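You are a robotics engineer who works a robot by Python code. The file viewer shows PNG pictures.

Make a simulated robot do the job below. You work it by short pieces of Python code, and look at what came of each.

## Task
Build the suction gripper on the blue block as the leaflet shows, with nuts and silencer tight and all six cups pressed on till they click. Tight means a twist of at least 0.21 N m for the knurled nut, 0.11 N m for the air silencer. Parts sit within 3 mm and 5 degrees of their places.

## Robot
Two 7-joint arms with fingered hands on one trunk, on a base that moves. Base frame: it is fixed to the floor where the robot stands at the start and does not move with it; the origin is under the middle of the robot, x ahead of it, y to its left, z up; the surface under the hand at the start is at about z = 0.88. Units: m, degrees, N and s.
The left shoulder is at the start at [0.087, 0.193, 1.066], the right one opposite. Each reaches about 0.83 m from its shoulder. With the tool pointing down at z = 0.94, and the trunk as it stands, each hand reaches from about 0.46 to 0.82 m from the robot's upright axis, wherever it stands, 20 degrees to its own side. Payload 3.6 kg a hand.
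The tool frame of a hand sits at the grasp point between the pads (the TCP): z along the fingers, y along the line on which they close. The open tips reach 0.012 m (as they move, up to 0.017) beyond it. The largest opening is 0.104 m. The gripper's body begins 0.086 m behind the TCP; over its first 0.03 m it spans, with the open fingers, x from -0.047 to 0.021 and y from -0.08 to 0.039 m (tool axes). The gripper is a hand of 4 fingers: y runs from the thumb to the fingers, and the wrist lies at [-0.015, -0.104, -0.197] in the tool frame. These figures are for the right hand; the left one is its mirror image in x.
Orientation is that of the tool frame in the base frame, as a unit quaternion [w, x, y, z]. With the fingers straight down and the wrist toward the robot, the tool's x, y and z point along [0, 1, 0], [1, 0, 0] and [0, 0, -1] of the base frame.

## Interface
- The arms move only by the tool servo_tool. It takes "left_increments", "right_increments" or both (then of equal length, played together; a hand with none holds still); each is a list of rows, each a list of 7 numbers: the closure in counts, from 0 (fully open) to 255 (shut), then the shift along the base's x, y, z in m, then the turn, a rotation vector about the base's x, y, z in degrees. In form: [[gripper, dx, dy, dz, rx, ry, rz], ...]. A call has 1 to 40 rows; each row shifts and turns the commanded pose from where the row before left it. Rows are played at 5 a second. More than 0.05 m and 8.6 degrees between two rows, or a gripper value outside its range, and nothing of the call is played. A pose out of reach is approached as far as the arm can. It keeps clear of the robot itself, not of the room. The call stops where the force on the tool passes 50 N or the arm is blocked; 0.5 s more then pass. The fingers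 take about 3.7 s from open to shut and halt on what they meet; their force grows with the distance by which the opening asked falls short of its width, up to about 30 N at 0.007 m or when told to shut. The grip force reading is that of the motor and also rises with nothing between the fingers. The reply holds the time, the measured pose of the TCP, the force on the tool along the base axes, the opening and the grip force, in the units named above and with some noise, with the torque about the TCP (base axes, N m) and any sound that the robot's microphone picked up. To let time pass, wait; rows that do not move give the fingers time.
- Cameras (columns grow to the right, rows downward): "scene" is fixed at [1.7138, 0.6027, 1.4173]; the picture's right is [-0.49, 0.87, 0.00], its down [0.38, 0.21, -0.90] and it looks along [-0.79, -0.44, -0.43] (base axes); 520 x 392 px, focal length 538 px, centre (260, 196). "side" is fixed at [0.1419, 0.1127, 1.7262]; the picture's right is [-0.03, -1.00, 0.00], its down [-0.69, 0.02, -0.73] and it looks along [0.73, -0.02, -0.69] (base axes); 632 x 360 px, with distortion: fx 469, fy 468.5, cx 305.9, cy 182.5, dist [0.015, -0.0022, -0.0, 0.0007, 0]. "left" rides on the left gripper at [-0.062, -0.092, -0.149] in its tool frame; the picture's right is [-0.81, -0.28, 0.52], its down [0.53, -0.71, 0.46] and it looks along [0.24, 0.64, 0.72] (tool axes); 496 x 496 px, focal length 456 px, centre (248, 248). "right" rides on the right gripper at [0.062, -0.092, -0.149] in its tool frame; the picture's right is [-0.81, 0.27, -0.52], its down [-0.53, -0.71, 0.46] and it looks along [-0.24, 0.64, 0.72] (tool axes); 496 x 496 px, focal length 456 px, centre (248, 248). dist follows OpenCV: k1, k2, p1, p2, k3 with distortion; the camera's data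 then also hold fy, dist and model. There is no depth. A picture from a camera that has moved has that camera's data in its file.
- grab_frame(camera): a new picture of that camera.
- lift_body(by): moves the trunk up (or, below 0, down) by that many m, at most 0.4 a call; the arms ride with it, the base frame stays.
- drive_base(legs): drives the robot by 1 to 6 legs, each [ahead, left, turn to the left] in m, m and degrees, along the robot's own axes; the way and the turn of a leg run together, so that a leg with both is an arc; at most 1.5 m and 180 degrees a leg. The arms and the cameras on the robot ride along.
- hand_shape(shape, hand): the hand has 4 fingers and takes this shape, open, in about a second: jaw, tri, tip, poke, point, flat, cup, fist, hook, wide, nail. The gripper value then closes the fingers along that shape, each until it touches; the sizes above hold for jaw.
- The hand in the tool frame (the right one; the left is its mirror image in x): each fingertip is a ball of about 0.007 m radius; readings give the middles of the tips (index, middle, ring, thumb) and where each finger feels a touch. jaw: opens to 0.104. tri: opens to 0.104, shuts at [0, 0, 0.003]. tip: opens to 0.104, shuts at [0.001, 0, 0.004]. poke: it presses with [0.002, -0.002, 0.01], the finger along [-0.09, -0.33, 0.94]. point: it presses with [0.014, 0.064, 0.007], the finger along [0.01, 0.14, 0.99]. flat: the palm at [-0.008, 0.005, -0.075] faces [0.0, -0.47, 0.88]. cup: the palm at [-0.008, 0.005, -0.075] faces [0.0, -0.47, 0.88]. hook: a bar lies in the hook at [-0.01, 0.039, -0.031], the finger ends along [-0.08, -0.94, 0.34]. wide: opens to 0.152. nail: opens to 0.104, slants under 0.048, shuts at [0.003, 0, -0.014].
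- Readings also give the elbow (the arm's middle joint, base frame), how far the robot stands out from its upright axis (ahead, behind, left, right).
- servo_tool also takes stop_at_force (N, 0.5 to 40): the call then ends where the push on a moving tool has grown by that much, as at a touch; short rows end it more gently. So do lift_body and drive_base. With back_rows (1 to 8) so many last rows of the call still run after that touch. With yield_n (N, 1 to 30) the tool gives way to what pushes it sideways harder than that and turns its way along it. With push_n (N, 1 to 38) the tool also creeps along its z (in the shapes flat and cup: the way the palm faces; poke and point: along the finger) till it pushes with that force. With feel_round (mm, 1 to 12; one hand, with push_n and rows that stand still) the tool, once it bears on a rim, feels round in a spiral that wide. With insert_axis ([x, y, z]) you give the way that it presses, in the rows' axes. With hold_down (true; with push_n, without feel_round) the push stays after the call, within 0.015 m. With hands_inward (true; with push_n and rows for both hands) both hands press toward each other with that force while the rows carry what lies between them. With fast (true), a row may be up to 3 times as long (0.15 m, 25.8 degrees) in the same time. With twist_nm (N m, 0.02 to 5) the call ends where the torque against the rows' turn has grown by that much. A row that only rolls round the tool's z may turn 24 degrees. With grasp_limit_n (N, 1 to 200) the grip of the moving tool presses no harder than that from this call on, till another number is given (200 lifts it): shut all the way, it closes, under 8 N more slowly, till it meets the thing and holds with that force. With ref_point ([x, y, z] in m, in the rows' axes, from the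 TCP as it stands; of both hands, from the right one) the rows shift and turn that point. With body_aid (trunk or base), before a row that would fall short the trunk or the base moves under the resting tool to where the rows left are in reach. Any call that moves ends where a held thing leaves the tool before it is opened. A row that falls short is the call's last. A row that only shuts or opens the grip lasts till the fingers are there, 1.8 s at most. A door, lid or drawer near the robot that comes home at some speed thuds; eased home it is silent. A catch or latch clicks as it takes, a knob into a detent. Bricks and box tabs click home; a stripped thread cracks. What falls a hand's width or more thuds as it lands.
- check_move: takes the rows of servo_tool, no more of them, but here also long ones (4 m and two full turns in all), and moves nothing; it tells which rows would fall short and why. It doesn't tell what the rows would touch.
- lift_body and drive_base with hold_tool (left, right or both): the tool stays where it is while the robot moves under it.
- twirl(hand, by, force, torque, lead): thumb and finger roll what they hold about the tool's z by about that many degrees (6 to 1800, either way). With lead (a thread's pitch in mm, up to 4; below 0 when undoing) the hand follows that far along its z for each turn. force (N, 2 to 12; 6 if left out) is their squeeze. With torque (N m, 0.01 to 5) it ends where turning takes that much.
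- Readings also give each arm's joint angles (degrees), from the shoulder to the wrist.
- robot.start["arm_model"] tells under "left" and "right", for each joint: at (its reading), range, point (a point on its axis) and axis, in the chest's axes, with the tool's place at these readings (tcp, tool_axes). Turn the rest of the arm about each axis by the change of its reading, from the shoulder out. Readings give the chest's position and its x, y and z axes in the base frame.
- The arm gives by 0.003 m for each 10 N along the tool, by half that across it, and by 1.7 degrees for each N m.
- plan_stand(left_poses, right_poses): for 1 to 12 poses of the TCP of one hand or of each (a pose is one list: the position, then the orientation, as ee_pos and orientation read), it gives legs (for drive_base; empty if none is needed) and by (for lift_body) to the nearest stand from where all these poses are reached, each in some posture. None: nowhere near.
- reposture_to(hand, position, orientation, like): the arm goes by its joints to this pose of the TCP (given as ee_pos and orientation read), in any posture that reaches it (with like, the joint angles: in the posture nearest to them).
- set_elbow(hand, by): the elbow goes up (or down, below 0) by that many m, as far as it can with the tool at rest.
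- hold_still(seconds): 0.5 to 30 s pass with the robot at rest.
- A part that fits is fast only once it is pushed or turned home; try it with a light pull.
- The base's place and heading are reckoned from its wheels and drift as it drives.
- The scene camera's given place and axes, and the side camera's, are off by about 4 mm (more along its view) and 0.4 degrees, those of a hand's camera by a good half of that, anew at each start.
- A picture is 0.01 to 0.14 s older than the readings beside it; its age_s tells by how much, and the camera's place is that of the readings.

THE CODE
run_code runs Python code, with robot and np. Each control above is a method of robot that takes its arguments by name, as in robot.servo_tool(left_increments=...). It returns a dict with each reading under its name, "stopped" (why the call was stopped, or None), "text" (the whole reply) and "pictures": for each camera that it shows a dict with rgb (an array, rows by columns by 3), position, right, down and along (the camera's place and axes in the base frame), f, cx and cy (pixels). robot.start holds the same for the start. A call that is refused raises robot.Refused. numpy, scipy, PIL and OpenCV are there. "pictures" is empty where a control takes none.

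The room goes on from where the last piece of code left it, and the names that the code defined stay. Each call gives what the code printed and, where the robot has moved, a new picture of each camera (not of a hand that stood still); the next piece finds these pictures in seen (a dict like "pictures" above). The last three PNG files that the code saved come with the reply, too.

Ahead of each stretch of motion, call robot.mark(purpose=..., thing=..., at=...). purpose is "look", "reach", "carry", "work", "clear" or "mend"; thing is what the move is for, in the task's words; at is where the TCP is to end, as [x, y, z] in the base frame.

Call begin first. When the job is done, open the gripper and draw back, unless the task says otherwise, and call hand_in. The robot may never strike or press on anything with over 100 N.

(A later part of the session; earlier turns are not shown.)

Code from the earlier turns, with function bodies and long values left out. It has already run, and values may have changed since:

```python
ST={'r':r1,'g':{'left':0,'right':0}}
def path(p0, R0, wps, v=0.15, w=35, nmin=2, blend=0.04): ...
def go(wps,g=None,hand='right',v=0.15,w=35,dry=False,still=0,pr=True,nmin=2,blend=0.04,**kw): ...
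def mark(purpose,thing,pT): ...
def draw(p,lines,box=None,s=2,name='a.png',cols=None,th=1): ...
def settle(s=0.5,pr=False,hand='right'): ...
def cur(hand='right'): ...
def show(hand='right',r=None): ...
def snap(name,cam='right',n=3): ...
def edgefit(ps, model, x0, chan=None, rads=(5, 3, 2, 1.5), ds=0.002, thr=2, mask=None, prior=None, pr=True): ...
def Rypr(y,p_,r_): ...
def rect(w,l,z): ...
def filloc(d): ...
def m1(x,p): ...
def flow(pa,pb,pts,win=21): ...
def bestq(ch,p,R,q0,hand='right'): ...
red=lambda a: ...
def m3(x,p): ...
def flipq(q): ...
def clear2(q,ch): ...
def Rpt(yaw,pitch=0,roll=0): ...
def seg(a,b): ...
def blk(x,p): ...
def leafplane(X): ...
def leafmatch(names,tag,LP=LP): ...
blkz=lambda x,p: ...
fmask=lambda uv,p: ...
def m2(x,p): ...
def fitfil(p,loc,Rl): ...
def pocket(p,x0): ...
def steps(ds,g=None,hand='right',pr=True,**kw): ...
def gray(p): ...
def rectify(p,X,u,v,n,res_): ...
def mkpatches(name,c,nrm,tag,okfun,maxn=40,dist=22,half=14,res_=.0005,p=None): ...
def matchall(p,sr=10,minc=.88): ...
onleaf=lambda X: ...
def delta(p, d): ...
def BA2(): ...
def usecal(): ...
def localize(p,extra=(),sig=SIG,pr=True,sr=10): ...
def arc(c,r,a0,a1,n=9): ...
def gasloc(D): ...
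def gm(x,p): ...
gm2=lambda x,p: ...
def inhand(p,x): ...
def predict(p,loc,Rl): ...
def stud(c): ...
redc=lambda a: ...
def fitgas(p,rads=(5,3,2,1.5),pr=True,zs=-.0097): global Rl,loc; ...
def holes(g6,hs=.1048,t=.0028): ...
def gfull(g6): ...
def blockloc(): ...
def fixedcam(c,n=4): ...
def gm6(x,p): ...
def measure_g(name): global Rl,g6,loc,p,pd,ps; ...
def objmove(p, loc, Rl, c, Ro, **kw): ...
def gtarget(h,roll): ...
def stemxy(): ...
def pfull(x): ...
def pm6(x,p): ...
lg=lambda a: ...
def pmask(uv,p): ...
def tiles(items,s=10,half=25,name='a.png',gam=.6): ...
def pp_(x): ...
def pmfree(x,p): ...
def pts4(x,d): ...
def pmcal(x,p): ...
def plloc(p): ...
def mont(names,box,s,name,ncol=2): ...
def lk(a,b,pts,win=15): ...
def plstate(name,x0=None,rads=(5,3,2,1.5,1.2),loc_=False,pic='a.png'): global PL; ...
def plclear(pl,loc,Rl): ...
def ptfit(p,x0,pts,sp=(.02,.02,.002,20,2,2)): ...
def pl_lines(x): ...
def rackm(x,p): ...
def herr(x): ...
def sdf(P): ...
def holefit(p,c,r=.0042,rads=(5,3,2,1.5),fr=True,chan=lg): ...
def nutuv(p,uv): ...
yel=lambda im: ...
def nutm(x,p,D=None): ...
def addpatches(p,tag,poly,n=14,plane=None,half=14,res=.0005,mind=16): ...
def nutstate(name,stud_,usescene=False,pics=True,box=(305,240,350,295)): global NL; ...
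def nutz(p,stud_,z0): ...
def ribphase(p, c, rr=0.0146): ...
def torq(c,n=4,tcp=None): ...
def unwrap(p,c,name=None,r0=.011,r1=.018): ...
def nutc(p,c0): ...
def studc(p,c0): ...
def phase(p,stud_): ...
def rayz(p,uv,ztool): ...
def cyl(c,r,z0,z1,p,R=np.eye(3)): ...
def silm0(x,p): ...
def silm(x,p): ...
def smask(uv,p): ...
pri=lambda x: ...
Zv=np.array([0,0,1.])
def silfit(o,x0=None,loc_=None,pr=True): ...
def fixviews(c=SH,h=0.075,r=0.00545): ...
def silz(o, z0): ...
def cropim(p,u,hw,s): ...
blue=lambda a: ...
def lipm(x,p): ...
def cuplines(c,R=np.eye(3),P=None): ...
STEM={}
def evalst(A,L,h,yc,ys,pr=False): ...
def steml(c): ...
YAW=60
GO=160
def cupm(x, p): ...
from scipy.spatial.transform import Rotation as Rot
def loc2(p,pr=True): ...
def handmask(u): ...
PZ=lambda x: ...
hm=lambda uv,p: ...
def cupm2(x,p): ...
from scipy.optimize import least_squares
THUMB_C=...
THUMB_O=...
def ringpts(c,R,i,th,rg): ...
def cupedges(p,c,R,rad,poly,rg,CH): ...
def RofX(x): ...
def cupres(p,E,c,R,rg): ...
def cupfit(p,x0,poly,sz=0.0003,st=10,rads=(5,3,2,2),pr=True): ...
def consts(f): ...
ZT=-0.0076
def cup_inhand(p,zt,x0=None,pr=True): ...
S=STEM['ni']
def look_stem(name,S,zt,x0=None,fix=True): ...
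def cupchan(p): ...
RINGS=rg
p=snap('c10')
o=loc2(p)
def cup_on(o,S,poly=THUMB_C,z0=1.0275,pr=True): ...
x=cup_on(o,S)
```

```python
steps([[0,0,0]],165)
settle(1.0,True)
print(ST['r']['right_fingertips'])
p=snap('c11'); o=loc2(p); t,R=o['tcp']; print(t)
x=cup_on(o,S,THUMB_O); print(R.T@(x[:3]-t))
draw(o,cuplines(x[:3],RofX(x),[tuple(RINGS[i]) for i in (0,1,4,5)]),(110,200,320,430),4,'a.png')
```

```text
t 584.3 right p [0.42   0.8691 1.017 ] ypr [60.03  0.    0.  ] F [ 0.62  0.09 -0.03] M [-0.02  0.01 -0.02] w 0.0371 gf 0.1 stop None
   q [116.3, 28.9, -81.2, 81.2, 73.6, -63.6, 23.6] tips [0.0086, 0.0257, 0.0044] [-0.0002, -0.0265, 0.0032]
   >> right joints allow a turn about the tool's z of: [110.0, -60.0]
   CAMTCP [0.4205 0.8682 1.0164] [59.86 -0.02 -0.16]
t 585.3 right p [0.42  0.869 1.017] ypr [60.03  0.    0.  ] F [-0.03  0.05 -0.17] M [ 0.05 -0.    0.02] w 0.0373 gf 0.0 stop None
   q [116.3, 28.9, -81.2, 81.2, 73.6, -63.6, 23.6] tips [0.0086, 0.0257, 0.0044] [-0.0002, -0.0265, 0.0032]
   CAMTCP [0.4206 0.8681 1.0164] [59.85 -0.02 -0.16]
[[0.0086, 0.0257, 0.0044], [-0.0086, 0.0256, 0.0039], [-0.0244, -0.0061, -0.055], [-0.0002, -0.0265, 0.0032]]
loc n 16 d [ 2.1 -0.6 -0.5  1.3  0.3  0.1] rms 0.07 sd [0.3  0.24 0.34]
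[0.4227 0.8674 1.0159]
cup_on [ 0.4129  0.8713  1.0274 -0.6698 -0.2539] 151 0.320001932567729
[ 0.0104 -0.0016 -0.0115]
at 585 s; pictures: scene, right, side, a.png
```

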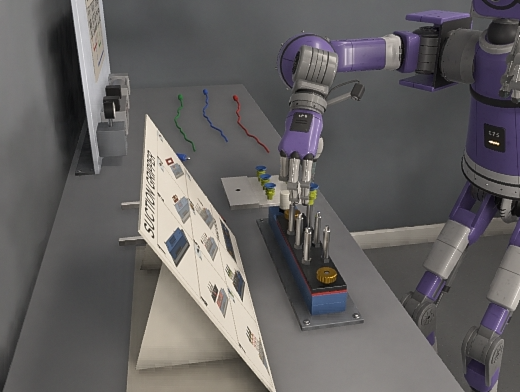

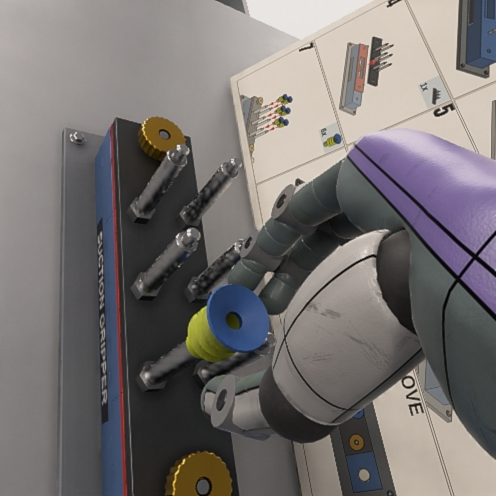

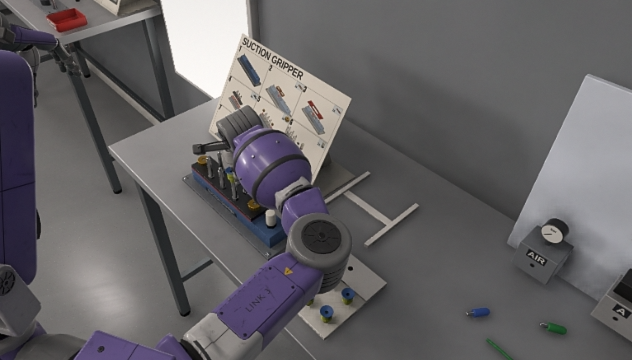

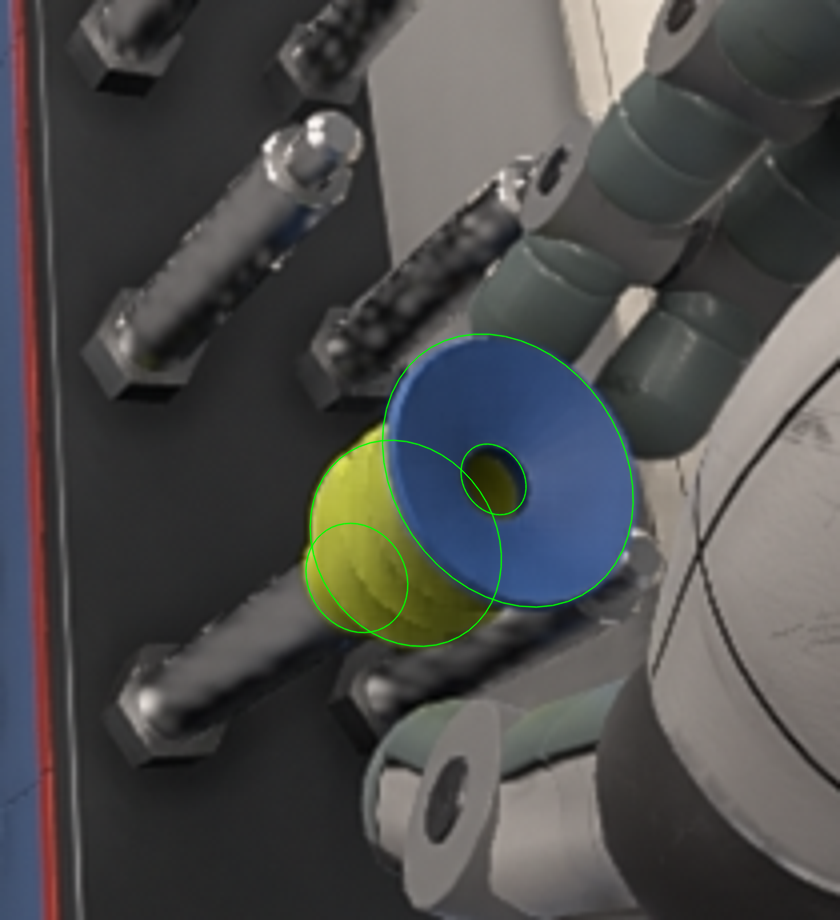

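```python
d=np.r_[S[:2],1.0185]-R@np.array([-0.0003,-0.0005,0])-t; print(d)
steps([list(d*0.3),list(d*0.4),list(d*0.22)],178,pr=False)
settle(0.5)
p=snap('c12'); o=loc2(p); t,R=o['tcp']; print(t,R.T@(np.r_[S[:2],1.0273]-t))
```

```text
[-0.0095  0.0039  0.0026]
loc n 17 d [ 2.6  0.4  1.5  1.  -2.4 -1. ] rms 0.06 sd [0.32 0.28 0.34]
[0.4048 0.8739 1.0186] [-0.0088  0.0015 -0.0087]
at 587 s; pictures: scene, right, side
```

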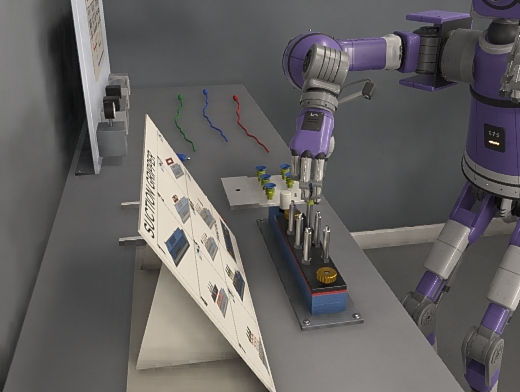

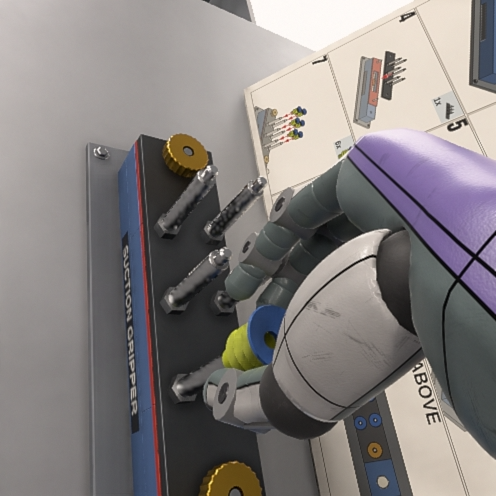

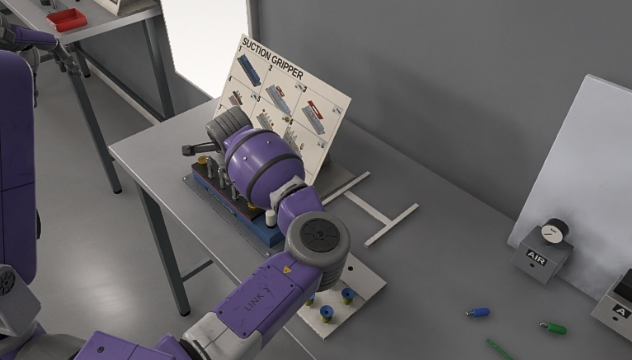

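```python
mark('mend','suction cup 1',np.r_[S[:2],1.0185])
d=np.r_[S[:2],1.0186]-R@np.array([-0.0003,-0.0005,0])-t; print(d)
steps([list(d*0.3),list(d*0.4),list(d*0.22)],178)
settle(0.5)
p=snap('c13'); o=loc2(p); t,R=o['tcp']; print(t,R.T@(np.r_[S[:2],1.0273]-t))
```

```text
[ 0.0083 -0.0026 -0.    ]
t 587.7 right p [0.4108 0.8729 1.0189] ypr [60.36  0.07  0.09] F [ 0.08 -0.07  0.6 ] M [ 0.01  0.   -0.02] w 0.0322 gf 0.0 stop None
   q [116.4, 28.5, -80.9, 82.7, 73.1, -64.4, 25.0] tips [0.008, 0.0232, 0.0043] [0.0008, -0.0227, 0.004]
   >> right joints allow a turn about the tool's z of: [110.0, -70.0]
   CAMTCP [0.4096 0.8708 1.0176] [60.4   0.03 -0.06]
loc n 17 d [ 2.8  0.8  1.   1.9 -0.9 -0.8] rms 0.06 sd [0.31 0.26 0.34]
[0.4124 0.8714 1.0186] [-0.001  -0.0001 -0.0087]
at 588 s; pictures: scene, right, side
```

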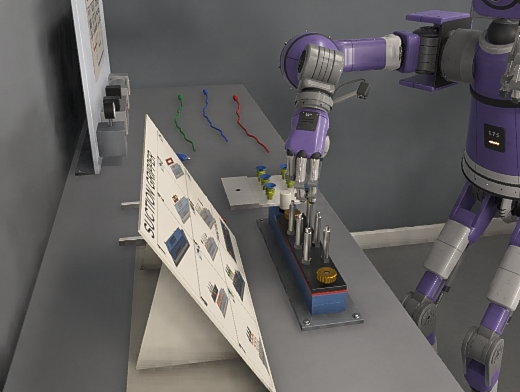

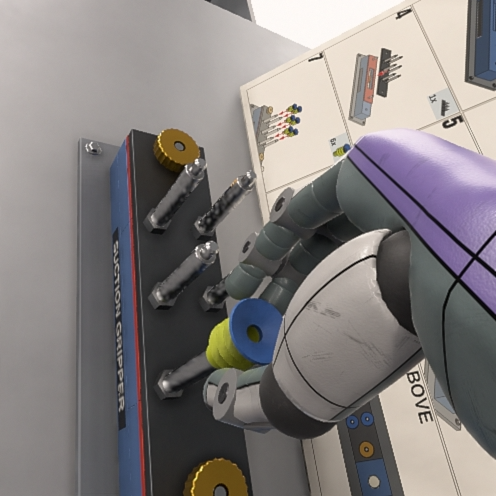

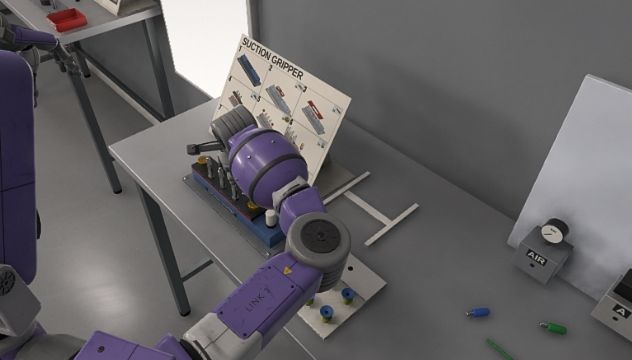

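```python
mark('work','suction cup 1',np.r_[S[:2],1.021])
steps([[0,0,0]],255,grasp_limit_n=8)
steps([[0,0,0.0006]]*4+[[0,0,0]]*3,255)
p=snap('c14'); o=loc2(p); t,R=o['tcp']; print(t); x=cup_on(o,S)
```

```text
t 589.9 right p [0.4109 0.873  1.0187] ypr [60.45  0.07  0.09] F [0.09 0.27 0.08] M [-0.    0.04 -0.01] w 0.0156 gf 7.9 stop None
   q [116.4, 28.6, -80.9, 82.8, 73.0, -64.4, 25.0] tips [0.0095, 0.0124, 0.0034] [0.0005, -0.0178, 0.0026]
   >> right_touch: [[0.0053, 0.008, 0.0042], [-0.006, 0.0074, 0.0037], -, [-0.0006, -0.0121, 0.0032]]
   >> right joints allow a turn about the tool's z of: [110.0, -70.0]
   CAMTCP [0.4098 0.8708 1.0174] [60.4   0.03 -0.08]
t 591.4 right p [0.4101 0.8726 1.0188] ypr [60.45  0.07  0.09] F [-0.48 -0.48 -4.17] M [0.01 0.02 0.03] w 0.0147 gf 7.7 stop None
   q [116.4, 28.5, -80.8, 82.8, 73.1, -64.5, 25.0] tips [0.0095, 0.0124, 0.0034] [0.0005, -0.0178, 0.0026]
   >> right_touch: [[0.0058, 0.008, 0.0041], [-0.0074, 0.0082, 0.0043], -, [0.0002, -0.0119, 0.0033]]
   >> right joints allow a turn about the tool's z of: [110.0, -70.0]
   CAMTCP [0.4109 0.8715 1.0187] [60.54  0.05 -0.  ]
loc n 17 d [ 1.3  0.1  0.4  1.  -2.2 -3.1] rms 0.07 sd [0.31 0.27 0.34]
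[0.4122 0.8716 1.0192]
cup_on [ 0.4132  0.8715  1.0269 -1.1476  0.1937] 90 0.31560756607900353
at 591 s; pictures: scene, right, side
```

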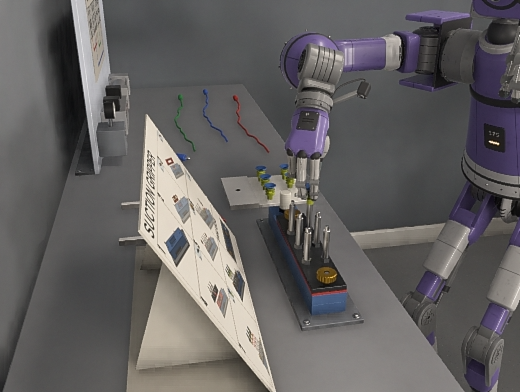

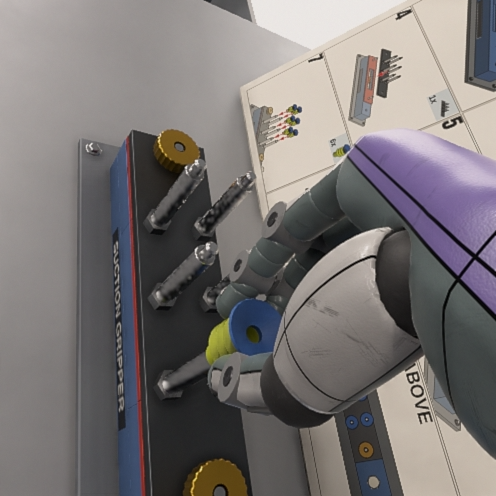

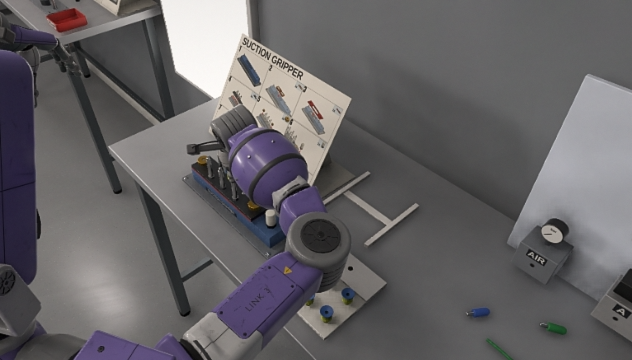

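```python
CUP={'a':np.array([0.4288,0.6222,0.92]),'c':np.array([0.4286,0.5699,0.92]),'d':np.array([0.3686,0.570,0.92]),'e':np.array([0.4285,0.5177,0.92]),'f':np.array([0.3685,0.5178,0.92])}
CL=np.array([-0.0004,-0.0003,0]); OFFT=np.array([0.0015,0.0005,0]); ST['stemtop']=1.028
def cup_meas(name,cn,pr=True):
    p=snap(name)
    try:
        o=loc2(p,pr)
    except Exception as e:
        print('no loc'); o=p
    t,R=o['tcp']
    best=None
    x=edgefit([o],cupm,np.r_[(t+R@CL)[:2],0.92,0,0],rads=(10,7,5,3,2),prior=PZ,mask=hm,pr=False)
    x=cupfit(o,x,THUMB_O,sz=1e-5,st=0.01,pr=pr)
    v=R.T@(x[:3]-t); print('tcp',t,'cup in tool',v)
    draw(o,cuplines(x[:3],np.eye(3),[tuple(RINGS[i]) for i in (0,1,4,5)]),(160,240,330,450),4,'a.png')
    return o,x,v
def to_cup(cn,n):
    mark('clear','suction cup %d'%(n-1),cur()[0]+Zv*0.03)
    steps([[0,0,0]],GO,pr=False)
    t,R=cur()
    tg=CUP[cn]-OFFT-Rpt(YAW)@CL; tg[2]=0.918
    wps=[(np.r_[t[:2],1.062],Rpt(YAW)),(np.array([tg[0]+(t[0]-tg[0])*0.55,0.79,1.055]),Rpt(YAW)),(np.r_[tg[:2],0.975],Rpt(YAW)),(tg,Rpt(YAW))]
    return wps
wps=to_cup('a',2)
pl=path(*cur(),wps,0.15,35); print(type(pl),len(pl)); 
for a in pl: print(a[0])
```

```text
<class 'list'> 15
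[0.4109 0.8715 1.0264]
[0.4111 0.8693 1.0437]
[0.4123 0.8559 1.0573]
[0.4146 0.8309 1.0585]
[0.417  0.8028 1.0549]
[0.4189 0.7758 1.0474]
[0.4203 0.7498 1.0359]
[0.4217 0.7241 1.0236]
[0.4231 0.6983 1.0113]
[0.4244 0.6725 0.999 ]
[0.4258 0.647  0.9866]
[0.4267 0.6292 0.9693]
[0.4271 0.6222 0.9455]
[0.4271 0.6222 0.9257]
[0.4271 0.6222 0.918 ]
at 594 s; pictures: scene, right, side
```

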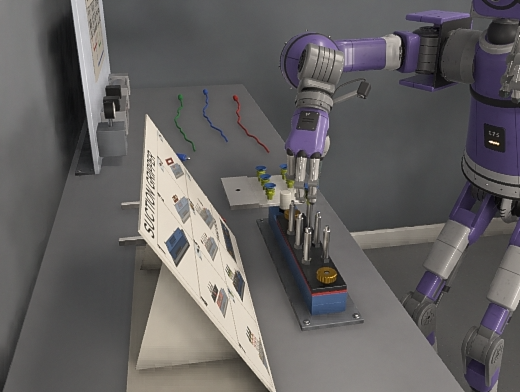

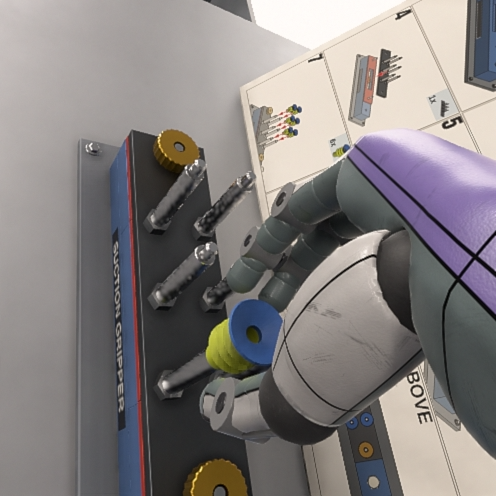

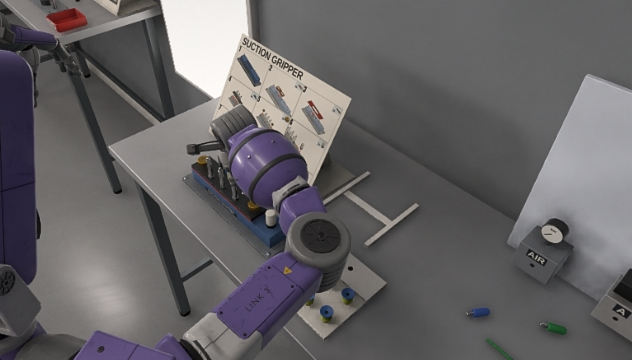

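```python
def reach_cup(cn,n):
    t,R=cur()
    tg=CUP[cn]-OFFT-Rpt(YAW)@CL; tg[2]=0.918
    wps=[(np.r_[t[:2],1.068],Rpt(YAW)),(np.array([tg[0]+(t[0]-tg[0])*0.6,0.80,1.06]),Rpt(YAW)),(np.r_[tg[:2],0.985],Rpt(YAW)),(tg,Rpt(YAW))]
    mark('reach','suction cup %d'%n,np.r_[tg[:2],0.9115])
    go(wps,GO,v=0.15)
    settle(0.5)
reach_cup('a',2)
o,x,v=cup_meas('d1','a')
```

```text
t 597.2 right p [0.4257 0.6253 0.9214] ypr [59.87  0.07  0.09] F [-0.22  0.06  0.3 ] M [-0.02  0.04 -0.01] w 0.0389 gf 0.0 stop None
   q [101.5, 70.9, -81.1, 108.5, 77.8, -49.1, 8.8] tips [0.009, 0.0263, 0.0049] [-0.0001, -0.0271, 0.003]
   >> right joints allow a turn about the tool's z of: [160.0, -170.0]
   CAMTCP [0.4244 0.6234 0.9213] [59.9   0.13 -0.04]
loc n 5 d [ 2.  -0.1 -0.5  4.3 -0.2 -5.2] rms 0.1 sd [0.96 0.46 0.57]
cupfit [ 0.4279  0.6223  0.92    0.0001 -0.    ] n [47, 23, 0, 3, 12, 18] med 0.17
tcp [0.4262 0.6235 0.921 ] cup in tool [-0.0021 -0.0002  0.001 ]
at 598 s; pictures: scene, right, side, a.png
```

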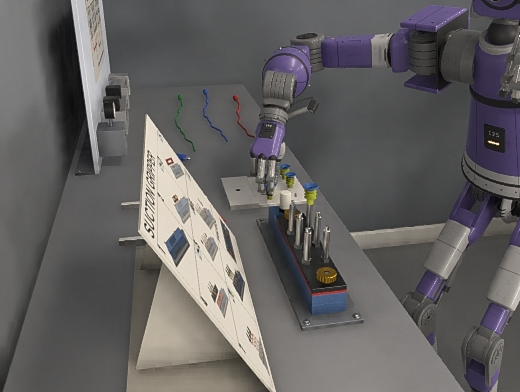

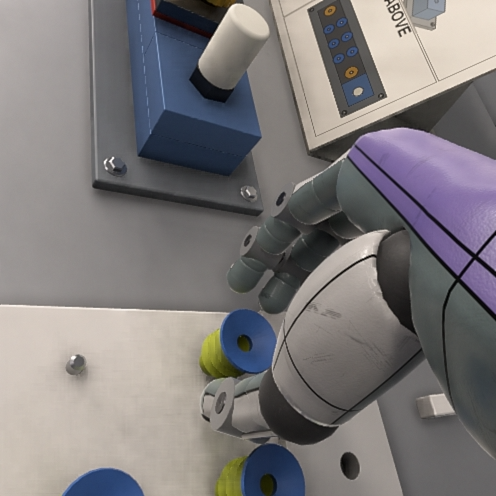

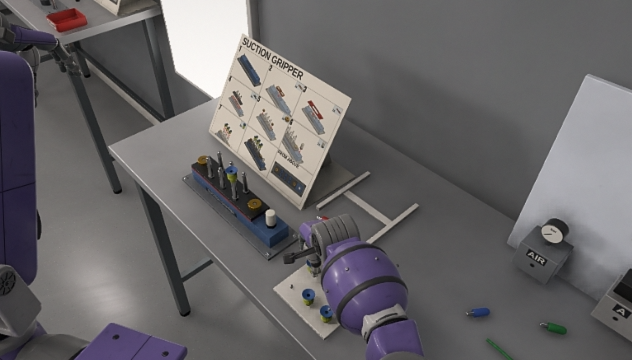

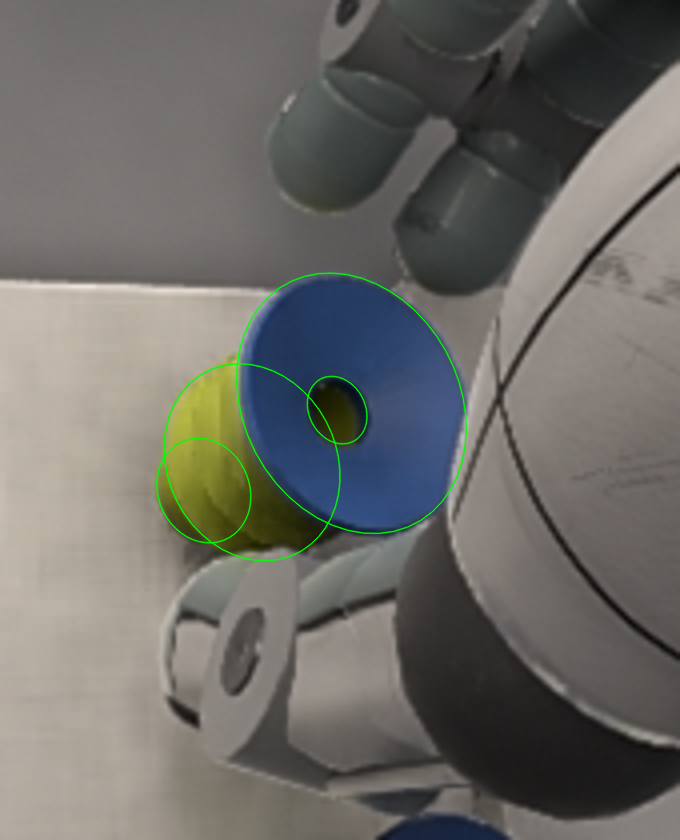

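```python
def final_down(o,v,k=0.8,zt=-0.0085,g=170):
    R=o['tcp'][1]; d=R@(v-np.r_[CL[:2],zt]); d[:2]*=k; d[2]+=0.0005
    steps([list(d*0.3),list(d*0.45),list(d*0.25)],g,pr=False); settle(0.5)
final_down(o,v)
o,x,v=cup_meas('d2','a')
```

```text
loc n 3 d [ 1.6  0.   0.2  0.4  0.1 -2.7] rms 0.02 sd [0.92 0.73 0.55]
cupfit [ 0.4288  0.622   0.92   -0.0001 -0.    ] n [50, 24, 0, 6, 24, 23] med 0.2
tcp [0.4279 0.6208 0.9126] cup in tool [-0.0001  0.0015 -0.0074]
at 599 s; pictures: scene, right, side, a.png
```

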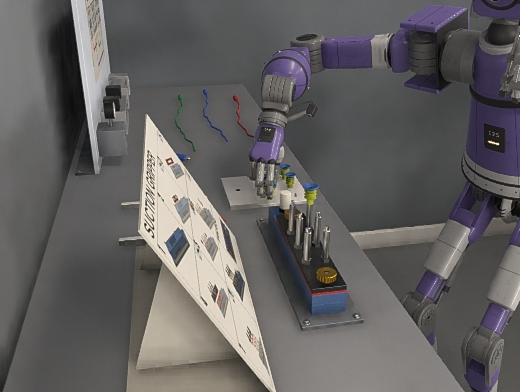

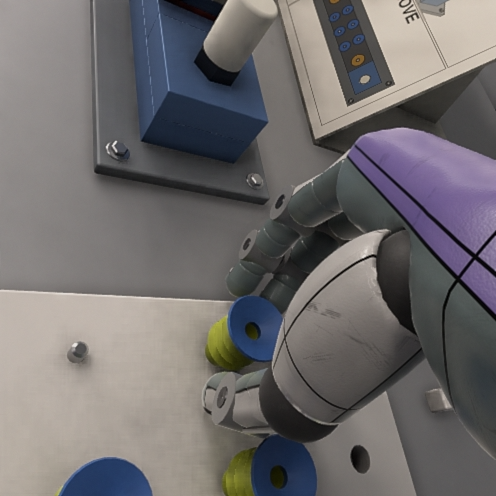

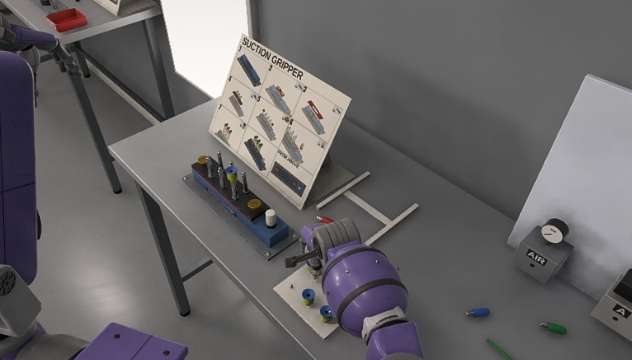

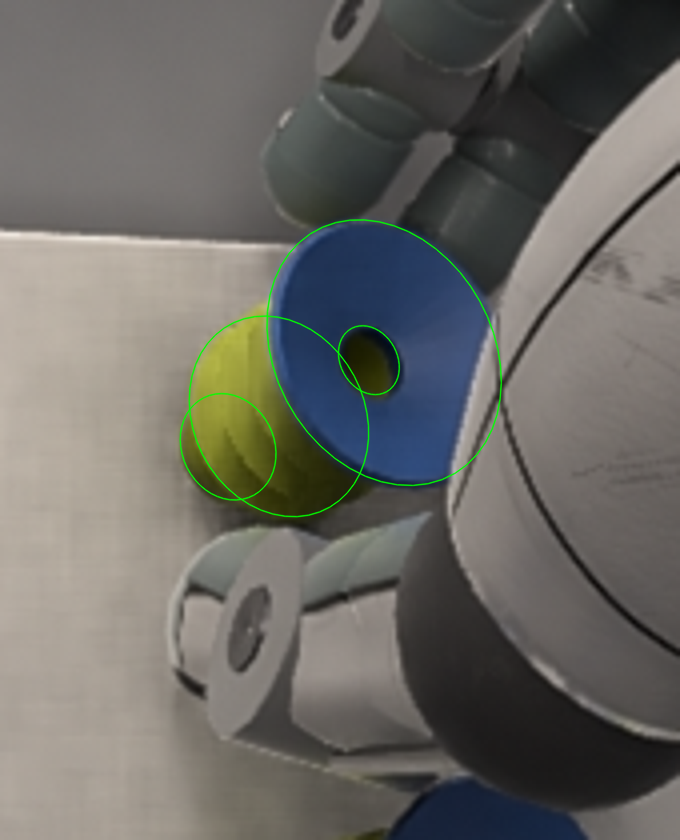

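```python
OFFS=np.array([0.0024,0.0,0.0])
def grip(o,v,name):
    R=o['tcp'][1]; d=R@(v-np.r_[CL[:2],v[2]])*0.4
    rows=[list(d),[0,0,0]] if np.linalg.norm(d)>0.0004 else [[0,0,0]]
    steps(rows,255,grasp_limit_n=6,pr=False)
    for i in range(4):
        settle(0.5)
        tc=ST['r'].get('right_touch')
        if tc and tc[3] is not None and (tc[0] is not None or tc[1] is not None): break
    show()
    p=snap(name); return cup_inhand(p,v[2])
def carry(sn,n,zt,gap=0.008):
    S=STEM[sn]; t,R=cur()
    hv=S-OFFS-Rpt(YAW)@np.array([-0.0003,0.0005,0]); hv[2]=S[2]+0.0335+zt+gap
    wps=[(t+[0,0,0.07],Rpt(YAW)),(np.array([t[0]+(hv[0]-t[0])*0.7,0.78,1.068]),Rpt(YAW)),(np.r_[hv[:2],1.075],Rpt(YAW)),(hv,Rpt(YAW))]
    mark('carry','suction cup %d'%n,S+Zv*0.0165)
    go(wps,255,v=0.15); settle(0.5)
x,b=grip(o,v,'d3'); ZT=v[2]
tc=ST['r'].get('right_touch')
if tc and all(tc[i] is not None for i in (0,1,3)) and abs(x[3:]).max()<4:
    carry('no',2,ZT); S=STEM['no']
    o,x,b=look_stem('d4',S,ZT)
```

```text
t 601.6 right p [0.4263 0.6223 0.9126] ypr [59.87  0.07  0.09] F [ 0.75 -0.    0.36] M [-0.02 -0.02 -0.01] w 0.0137 gf 5.7 stop None
   q [100.4, 70.6, -81.3, 107.6, 77.3, -47.9, 8.3] tips [0.0093, 0.0126, 0.0045] [-0.0002, -0.0183, 0.0036]
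   >> right_touch: [[0.0075, 0.0087, 0.004], [-0.004, 0.0081, 0.004], -, [0.0003, -0.0116, 0.0022]]
   CAMTCP [0.4278 0.6228 0.912 ] [59.85  0.05 -0.15]
cupfit [ 0.428   0.6246  0.9194 -2.8974  1.0059] n [40, 23, 0, 4, 12, 17] med 0.22
 top in tool [ 0.0007  0.0017 -0.0075] bottom in tool [ 0.0005 -0.      0.026 ] bottom [0.4274 0.6229 0.886 ]
t 605.1 right p [0.4406 0.8716 1.0373] ypr [59.87  0.07  0.09] F [-0.11  0.49  0.2 ] M [-0.01 -0.02 -0.01] w 0.0135 gf 5.7 stop None
   q [118.3, 26.7, -79.9, 74.0, 77.0, -64.8, 17.9] tips [0.0093, 0.0126, 0.0045] [-0.0004, -0.016, 0.0028]
   >> right_touch: [[0.0075, 0.009, 0.0032], [-0.0065, 0.0079, 0.0046], -, [-0.0006, -0.0117, 0.0033]]
   >> right joints allow a turn about the tool's z of: [100.0, -50.0]
   CAMTCP [0.4427 0.8711 1.0359] [59.84  0.07 -0.06]
loc n 18 d [ 2.7  0.9 -0.   1.3 -0.9 -1.3] rms 0.11 sd [0.24 0.21 0.3 ]
tcp [0.4444 0.8703 1.0359] [59.8263 -0.0256 -0.0713]
cupfit [ 0.4448  0.8721  1.0434 -2.7117  1.0618] n [40, 24, 1, 4, 12, 17] med 0.24
 top in tool [ 0.0005  0.0017 -0.0075] bottom in tool [0.0003 0.     0.026 ] bottom [0.4442 0.8705 1.01  ]
 stem-bottom [ 0.0008  0.0001 -0.0068]
at 606 s; pictures: scene, right, side, a.png, b.png
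```

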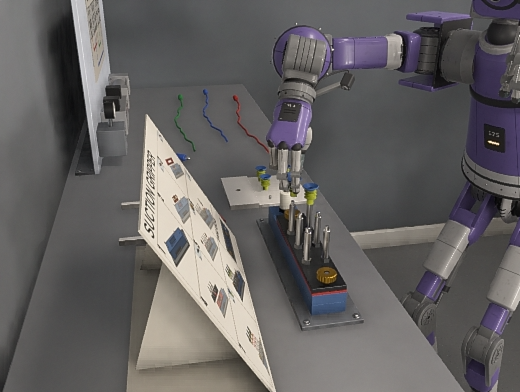

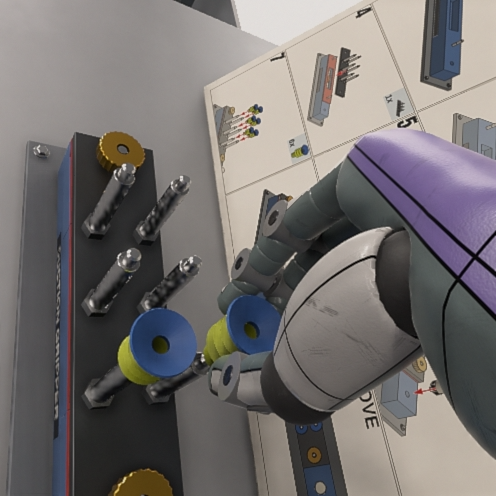

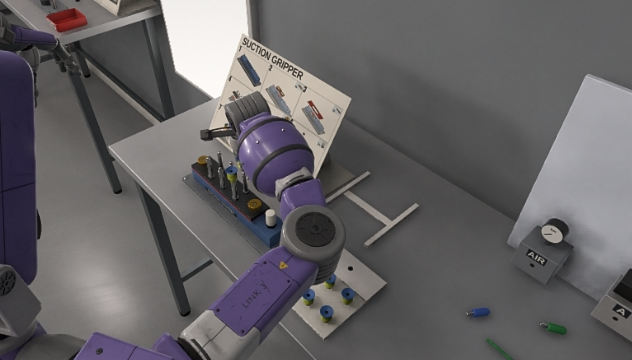

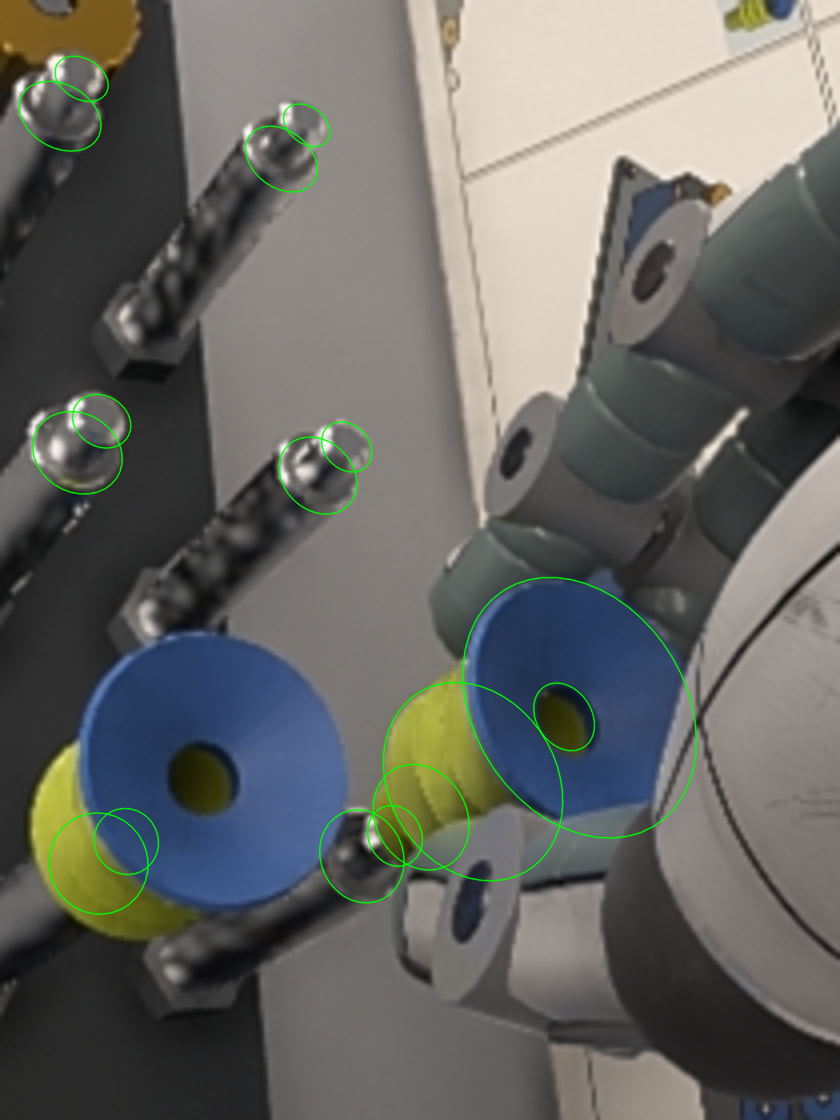

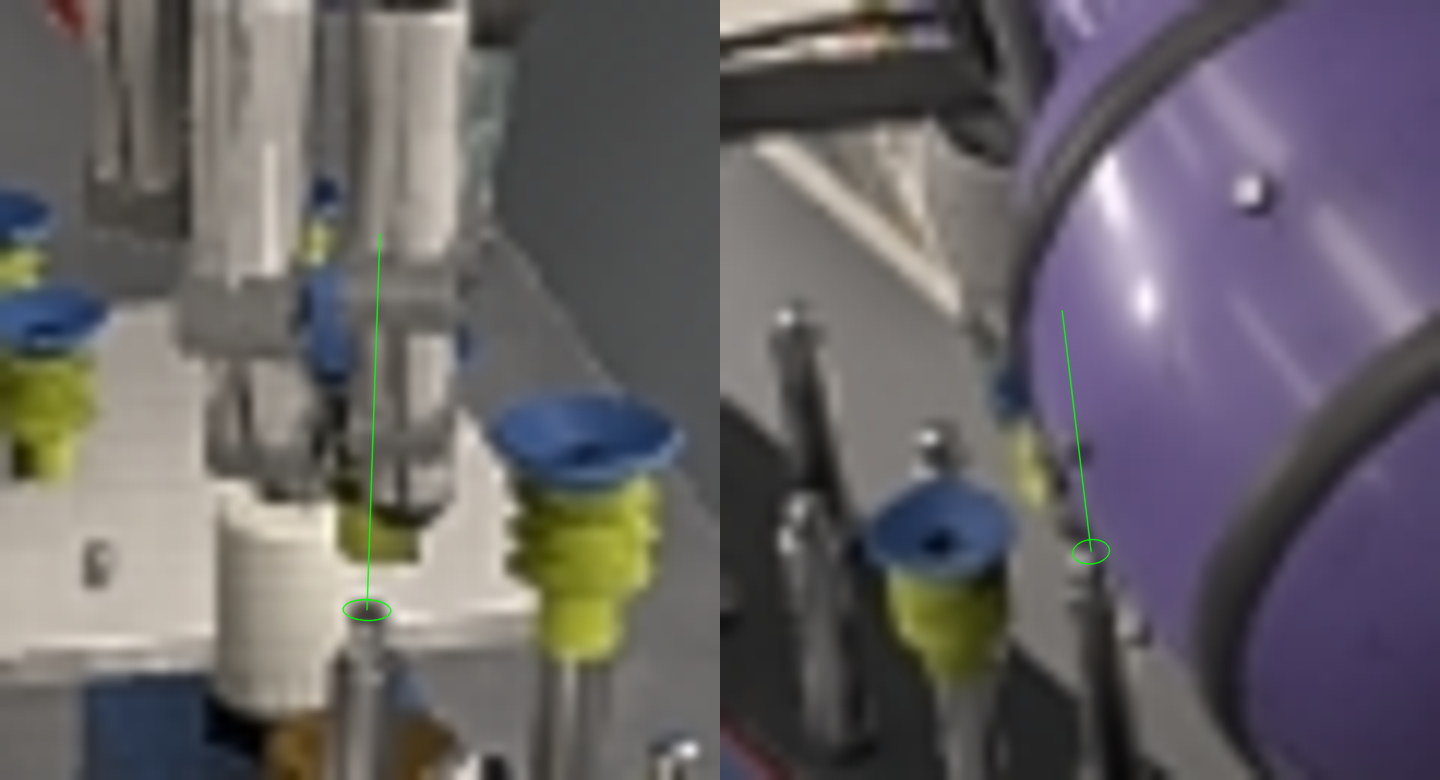

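```python
def align(o,x,b,S,gap=0.0025,extra=(0,0),kt=0.85):
    t,R=o['tcp']; rv=-np.array([x[3]-0.1,x[4]-0.15,0])*kt
    if np.linalg.norm(rv)<0.8: rv*=0
    Rc=Rot.from_rotvec(np.radians(rv)).as_matrix()
    d=S+Zv*gap+np.r_[extra,0]+Rc@(t-b)-t; print('move',d,rv)
    steps([list(np.r_[d,rv]*k) for k in (0.3,0.4,0.3)],255,pr=False); settle(0.5)
align(o,x,b,S,extra=(0.0002,0))
o,x,b=look_stem('d5',S,ZT)
```

```text
move [ 0.0007 -0.001  -0.0043] [ 2.3899 -0.7751 -0.    ]
loc n 17 d [ 1.   0.8 -0.2  1.3 -0.2 -1.9] rms 0.11 sd [0.3  0.2  0.33]
tcp [0.4447 0.8688 1.0323] [59.8251 -2.5596  0.6891]
cupfit [ 0.4451  0.8703  1.0398 -0.4968  0.6995] n [39, 24, 1, 4, 12, 18] med 0.28
 top in tool [ 0.0005  0.0018 -0.0074] bottom in tool [ 0.0003 -0.0002  0.0261] bottom [0.4447 0.87   1.0063]
 stem-bottom [ 0.0003  0.0005 -0.0031]
at 607 s; pictures: scene, right, side, a.png, b.png
```

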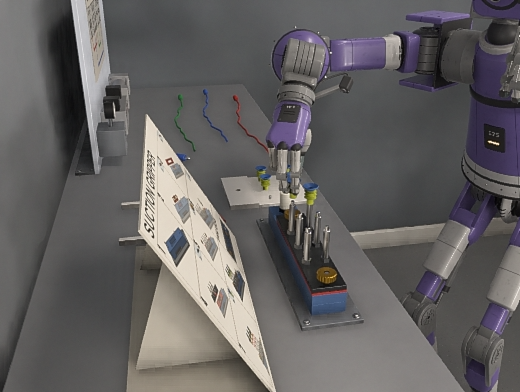

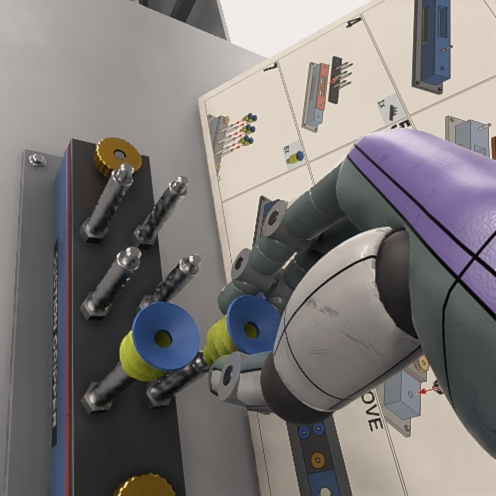

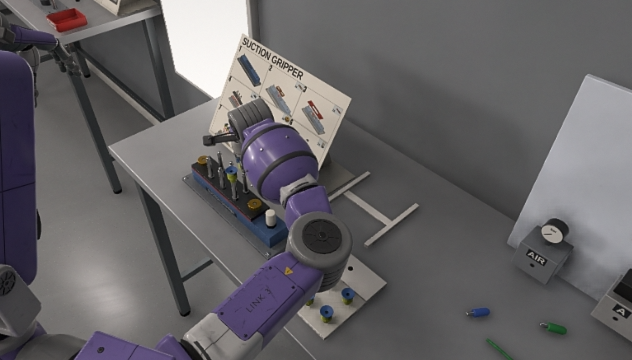

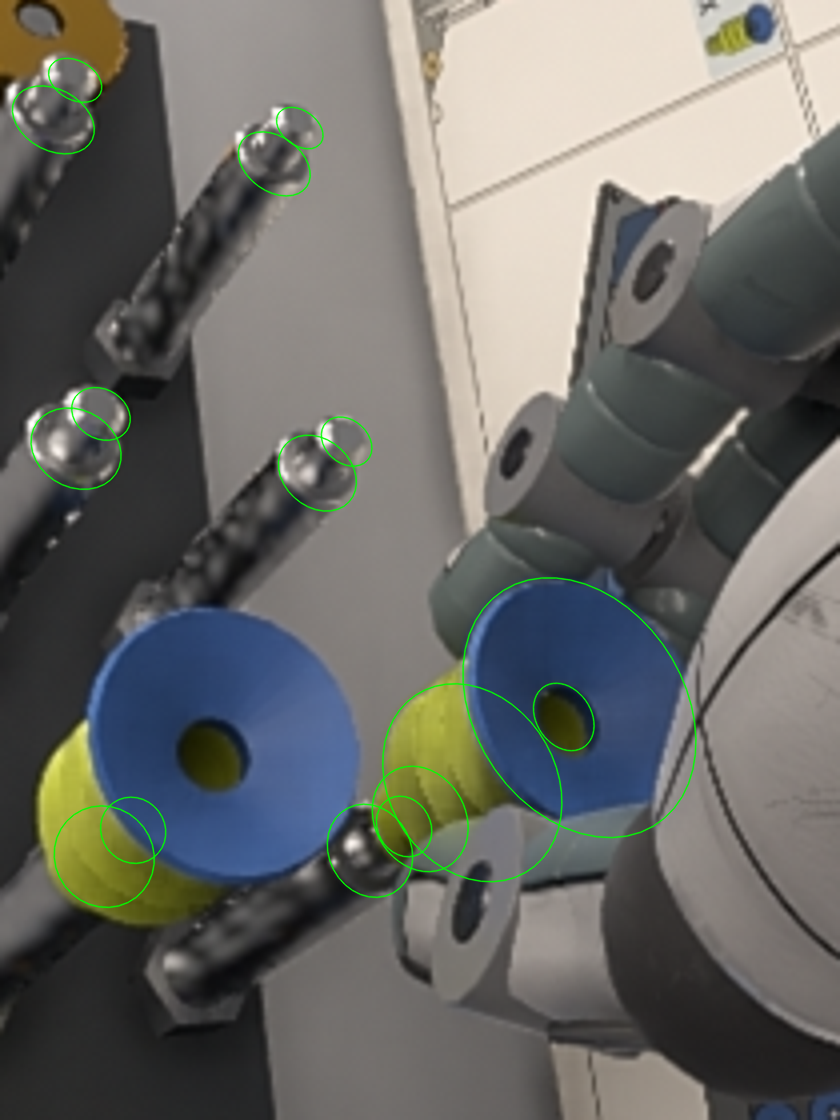

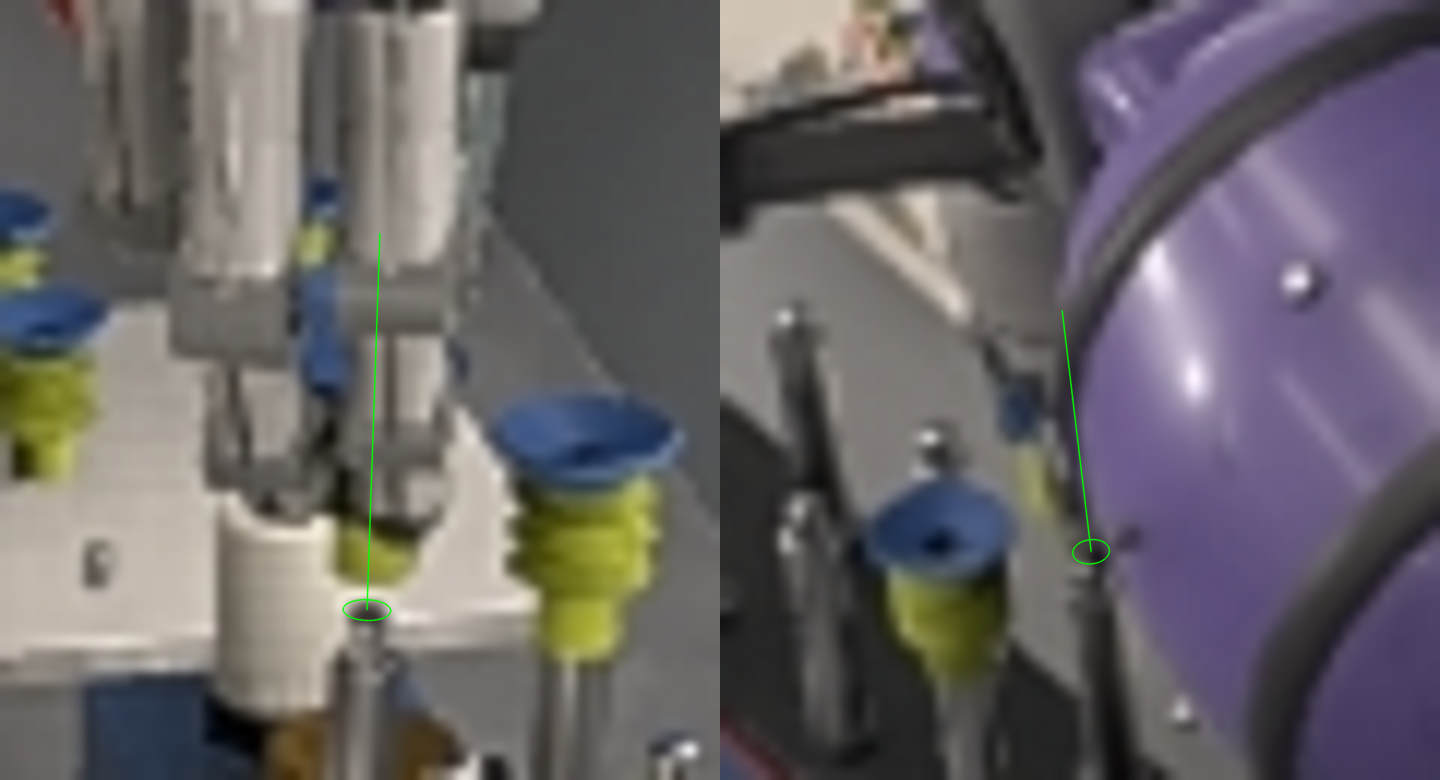

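```python
ZT=ZT-0.0012
steps([[0.0005,0.0003,-0.001],[0.0003,0.0002,-0.001]]+[[0,0,-0.0012]]*9,255,stop_at_force=3)
settle(0.5,True)
o,x,b=look_stem('d6',S,ZT)
```

```text
t 609.7 right p [0.4434 0.871  1.0194] ypr [59.95 -2.51  0.74] F [-1.06 -0.    0.7 ] M [0.01 0.02 0.  ] w 0.0135 gf 5.8 stop None
   q [115.5, 28.8, -79.6, 76.8, 74.7, -60.9, 19.1] tips [0.0093, 0.0126, 0.0045] [-0.0004, -0.016, 0.0028]
   >> right_touch: [[0.0071, 0.0089, 0.0044], [-0.0053, 0.0083, 0.0039], -, [0.0006, -0.012, 0.0031]]
   >> right joints allow a turn about the tool's z of: [110.0, -60.0]
   CAMTCP [0.4436 0.8694 1.0195] [59.83 -2.45  0.76]
t 610.2 right p [0.4434 0.871  1.0195] ypr [59.95 -2.51  0.74] F [-0.46  0.04  0.34] M [ 0.06 -0.01  0.  ] w 0.0128 gf 6.0 stop None
   q [115.5, 28.8, -79.6, 76.7, 74.7, -60.9, 19.1] tips [0.0093, 0.0126, 0.0045] [-0.0004, -0.016, 0.0028]
   >> right_touch: [[0.0066, 0.0092, 0.0035], [-0.005, 0.0077, 0.0036], -, [-0.0002, -0.0124, 0.0032]]
   CAMTCP [0.4436 0.8694 1.0196] [59.82 -2.45  0.76]
loc n 17 d [ 2.8  0.1  0.5  1.5 -1.5  0.1] rms 0.11 sd [0.3  0.19 0.32]
tcp [0.4463 0.8695 1.0201] [59.8293 -2.5695  0.7282]
cupfit [ 0.4461  0.8706  1.0287 -0.5707  1.2034] n [39, 24, 1, 4, 4, 18] med 0.29
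 top in tool [ 0.0009  0.0012 -0.0086] bottom in tool [ 0.0009 -0.001   0.0249] bottom [0.4454 0.8703 0.9952]
 stem-bottom [-0.0004  0.0003  0.0079]
at 610 s; pictures: scene, right, side, a.png, b.png
```

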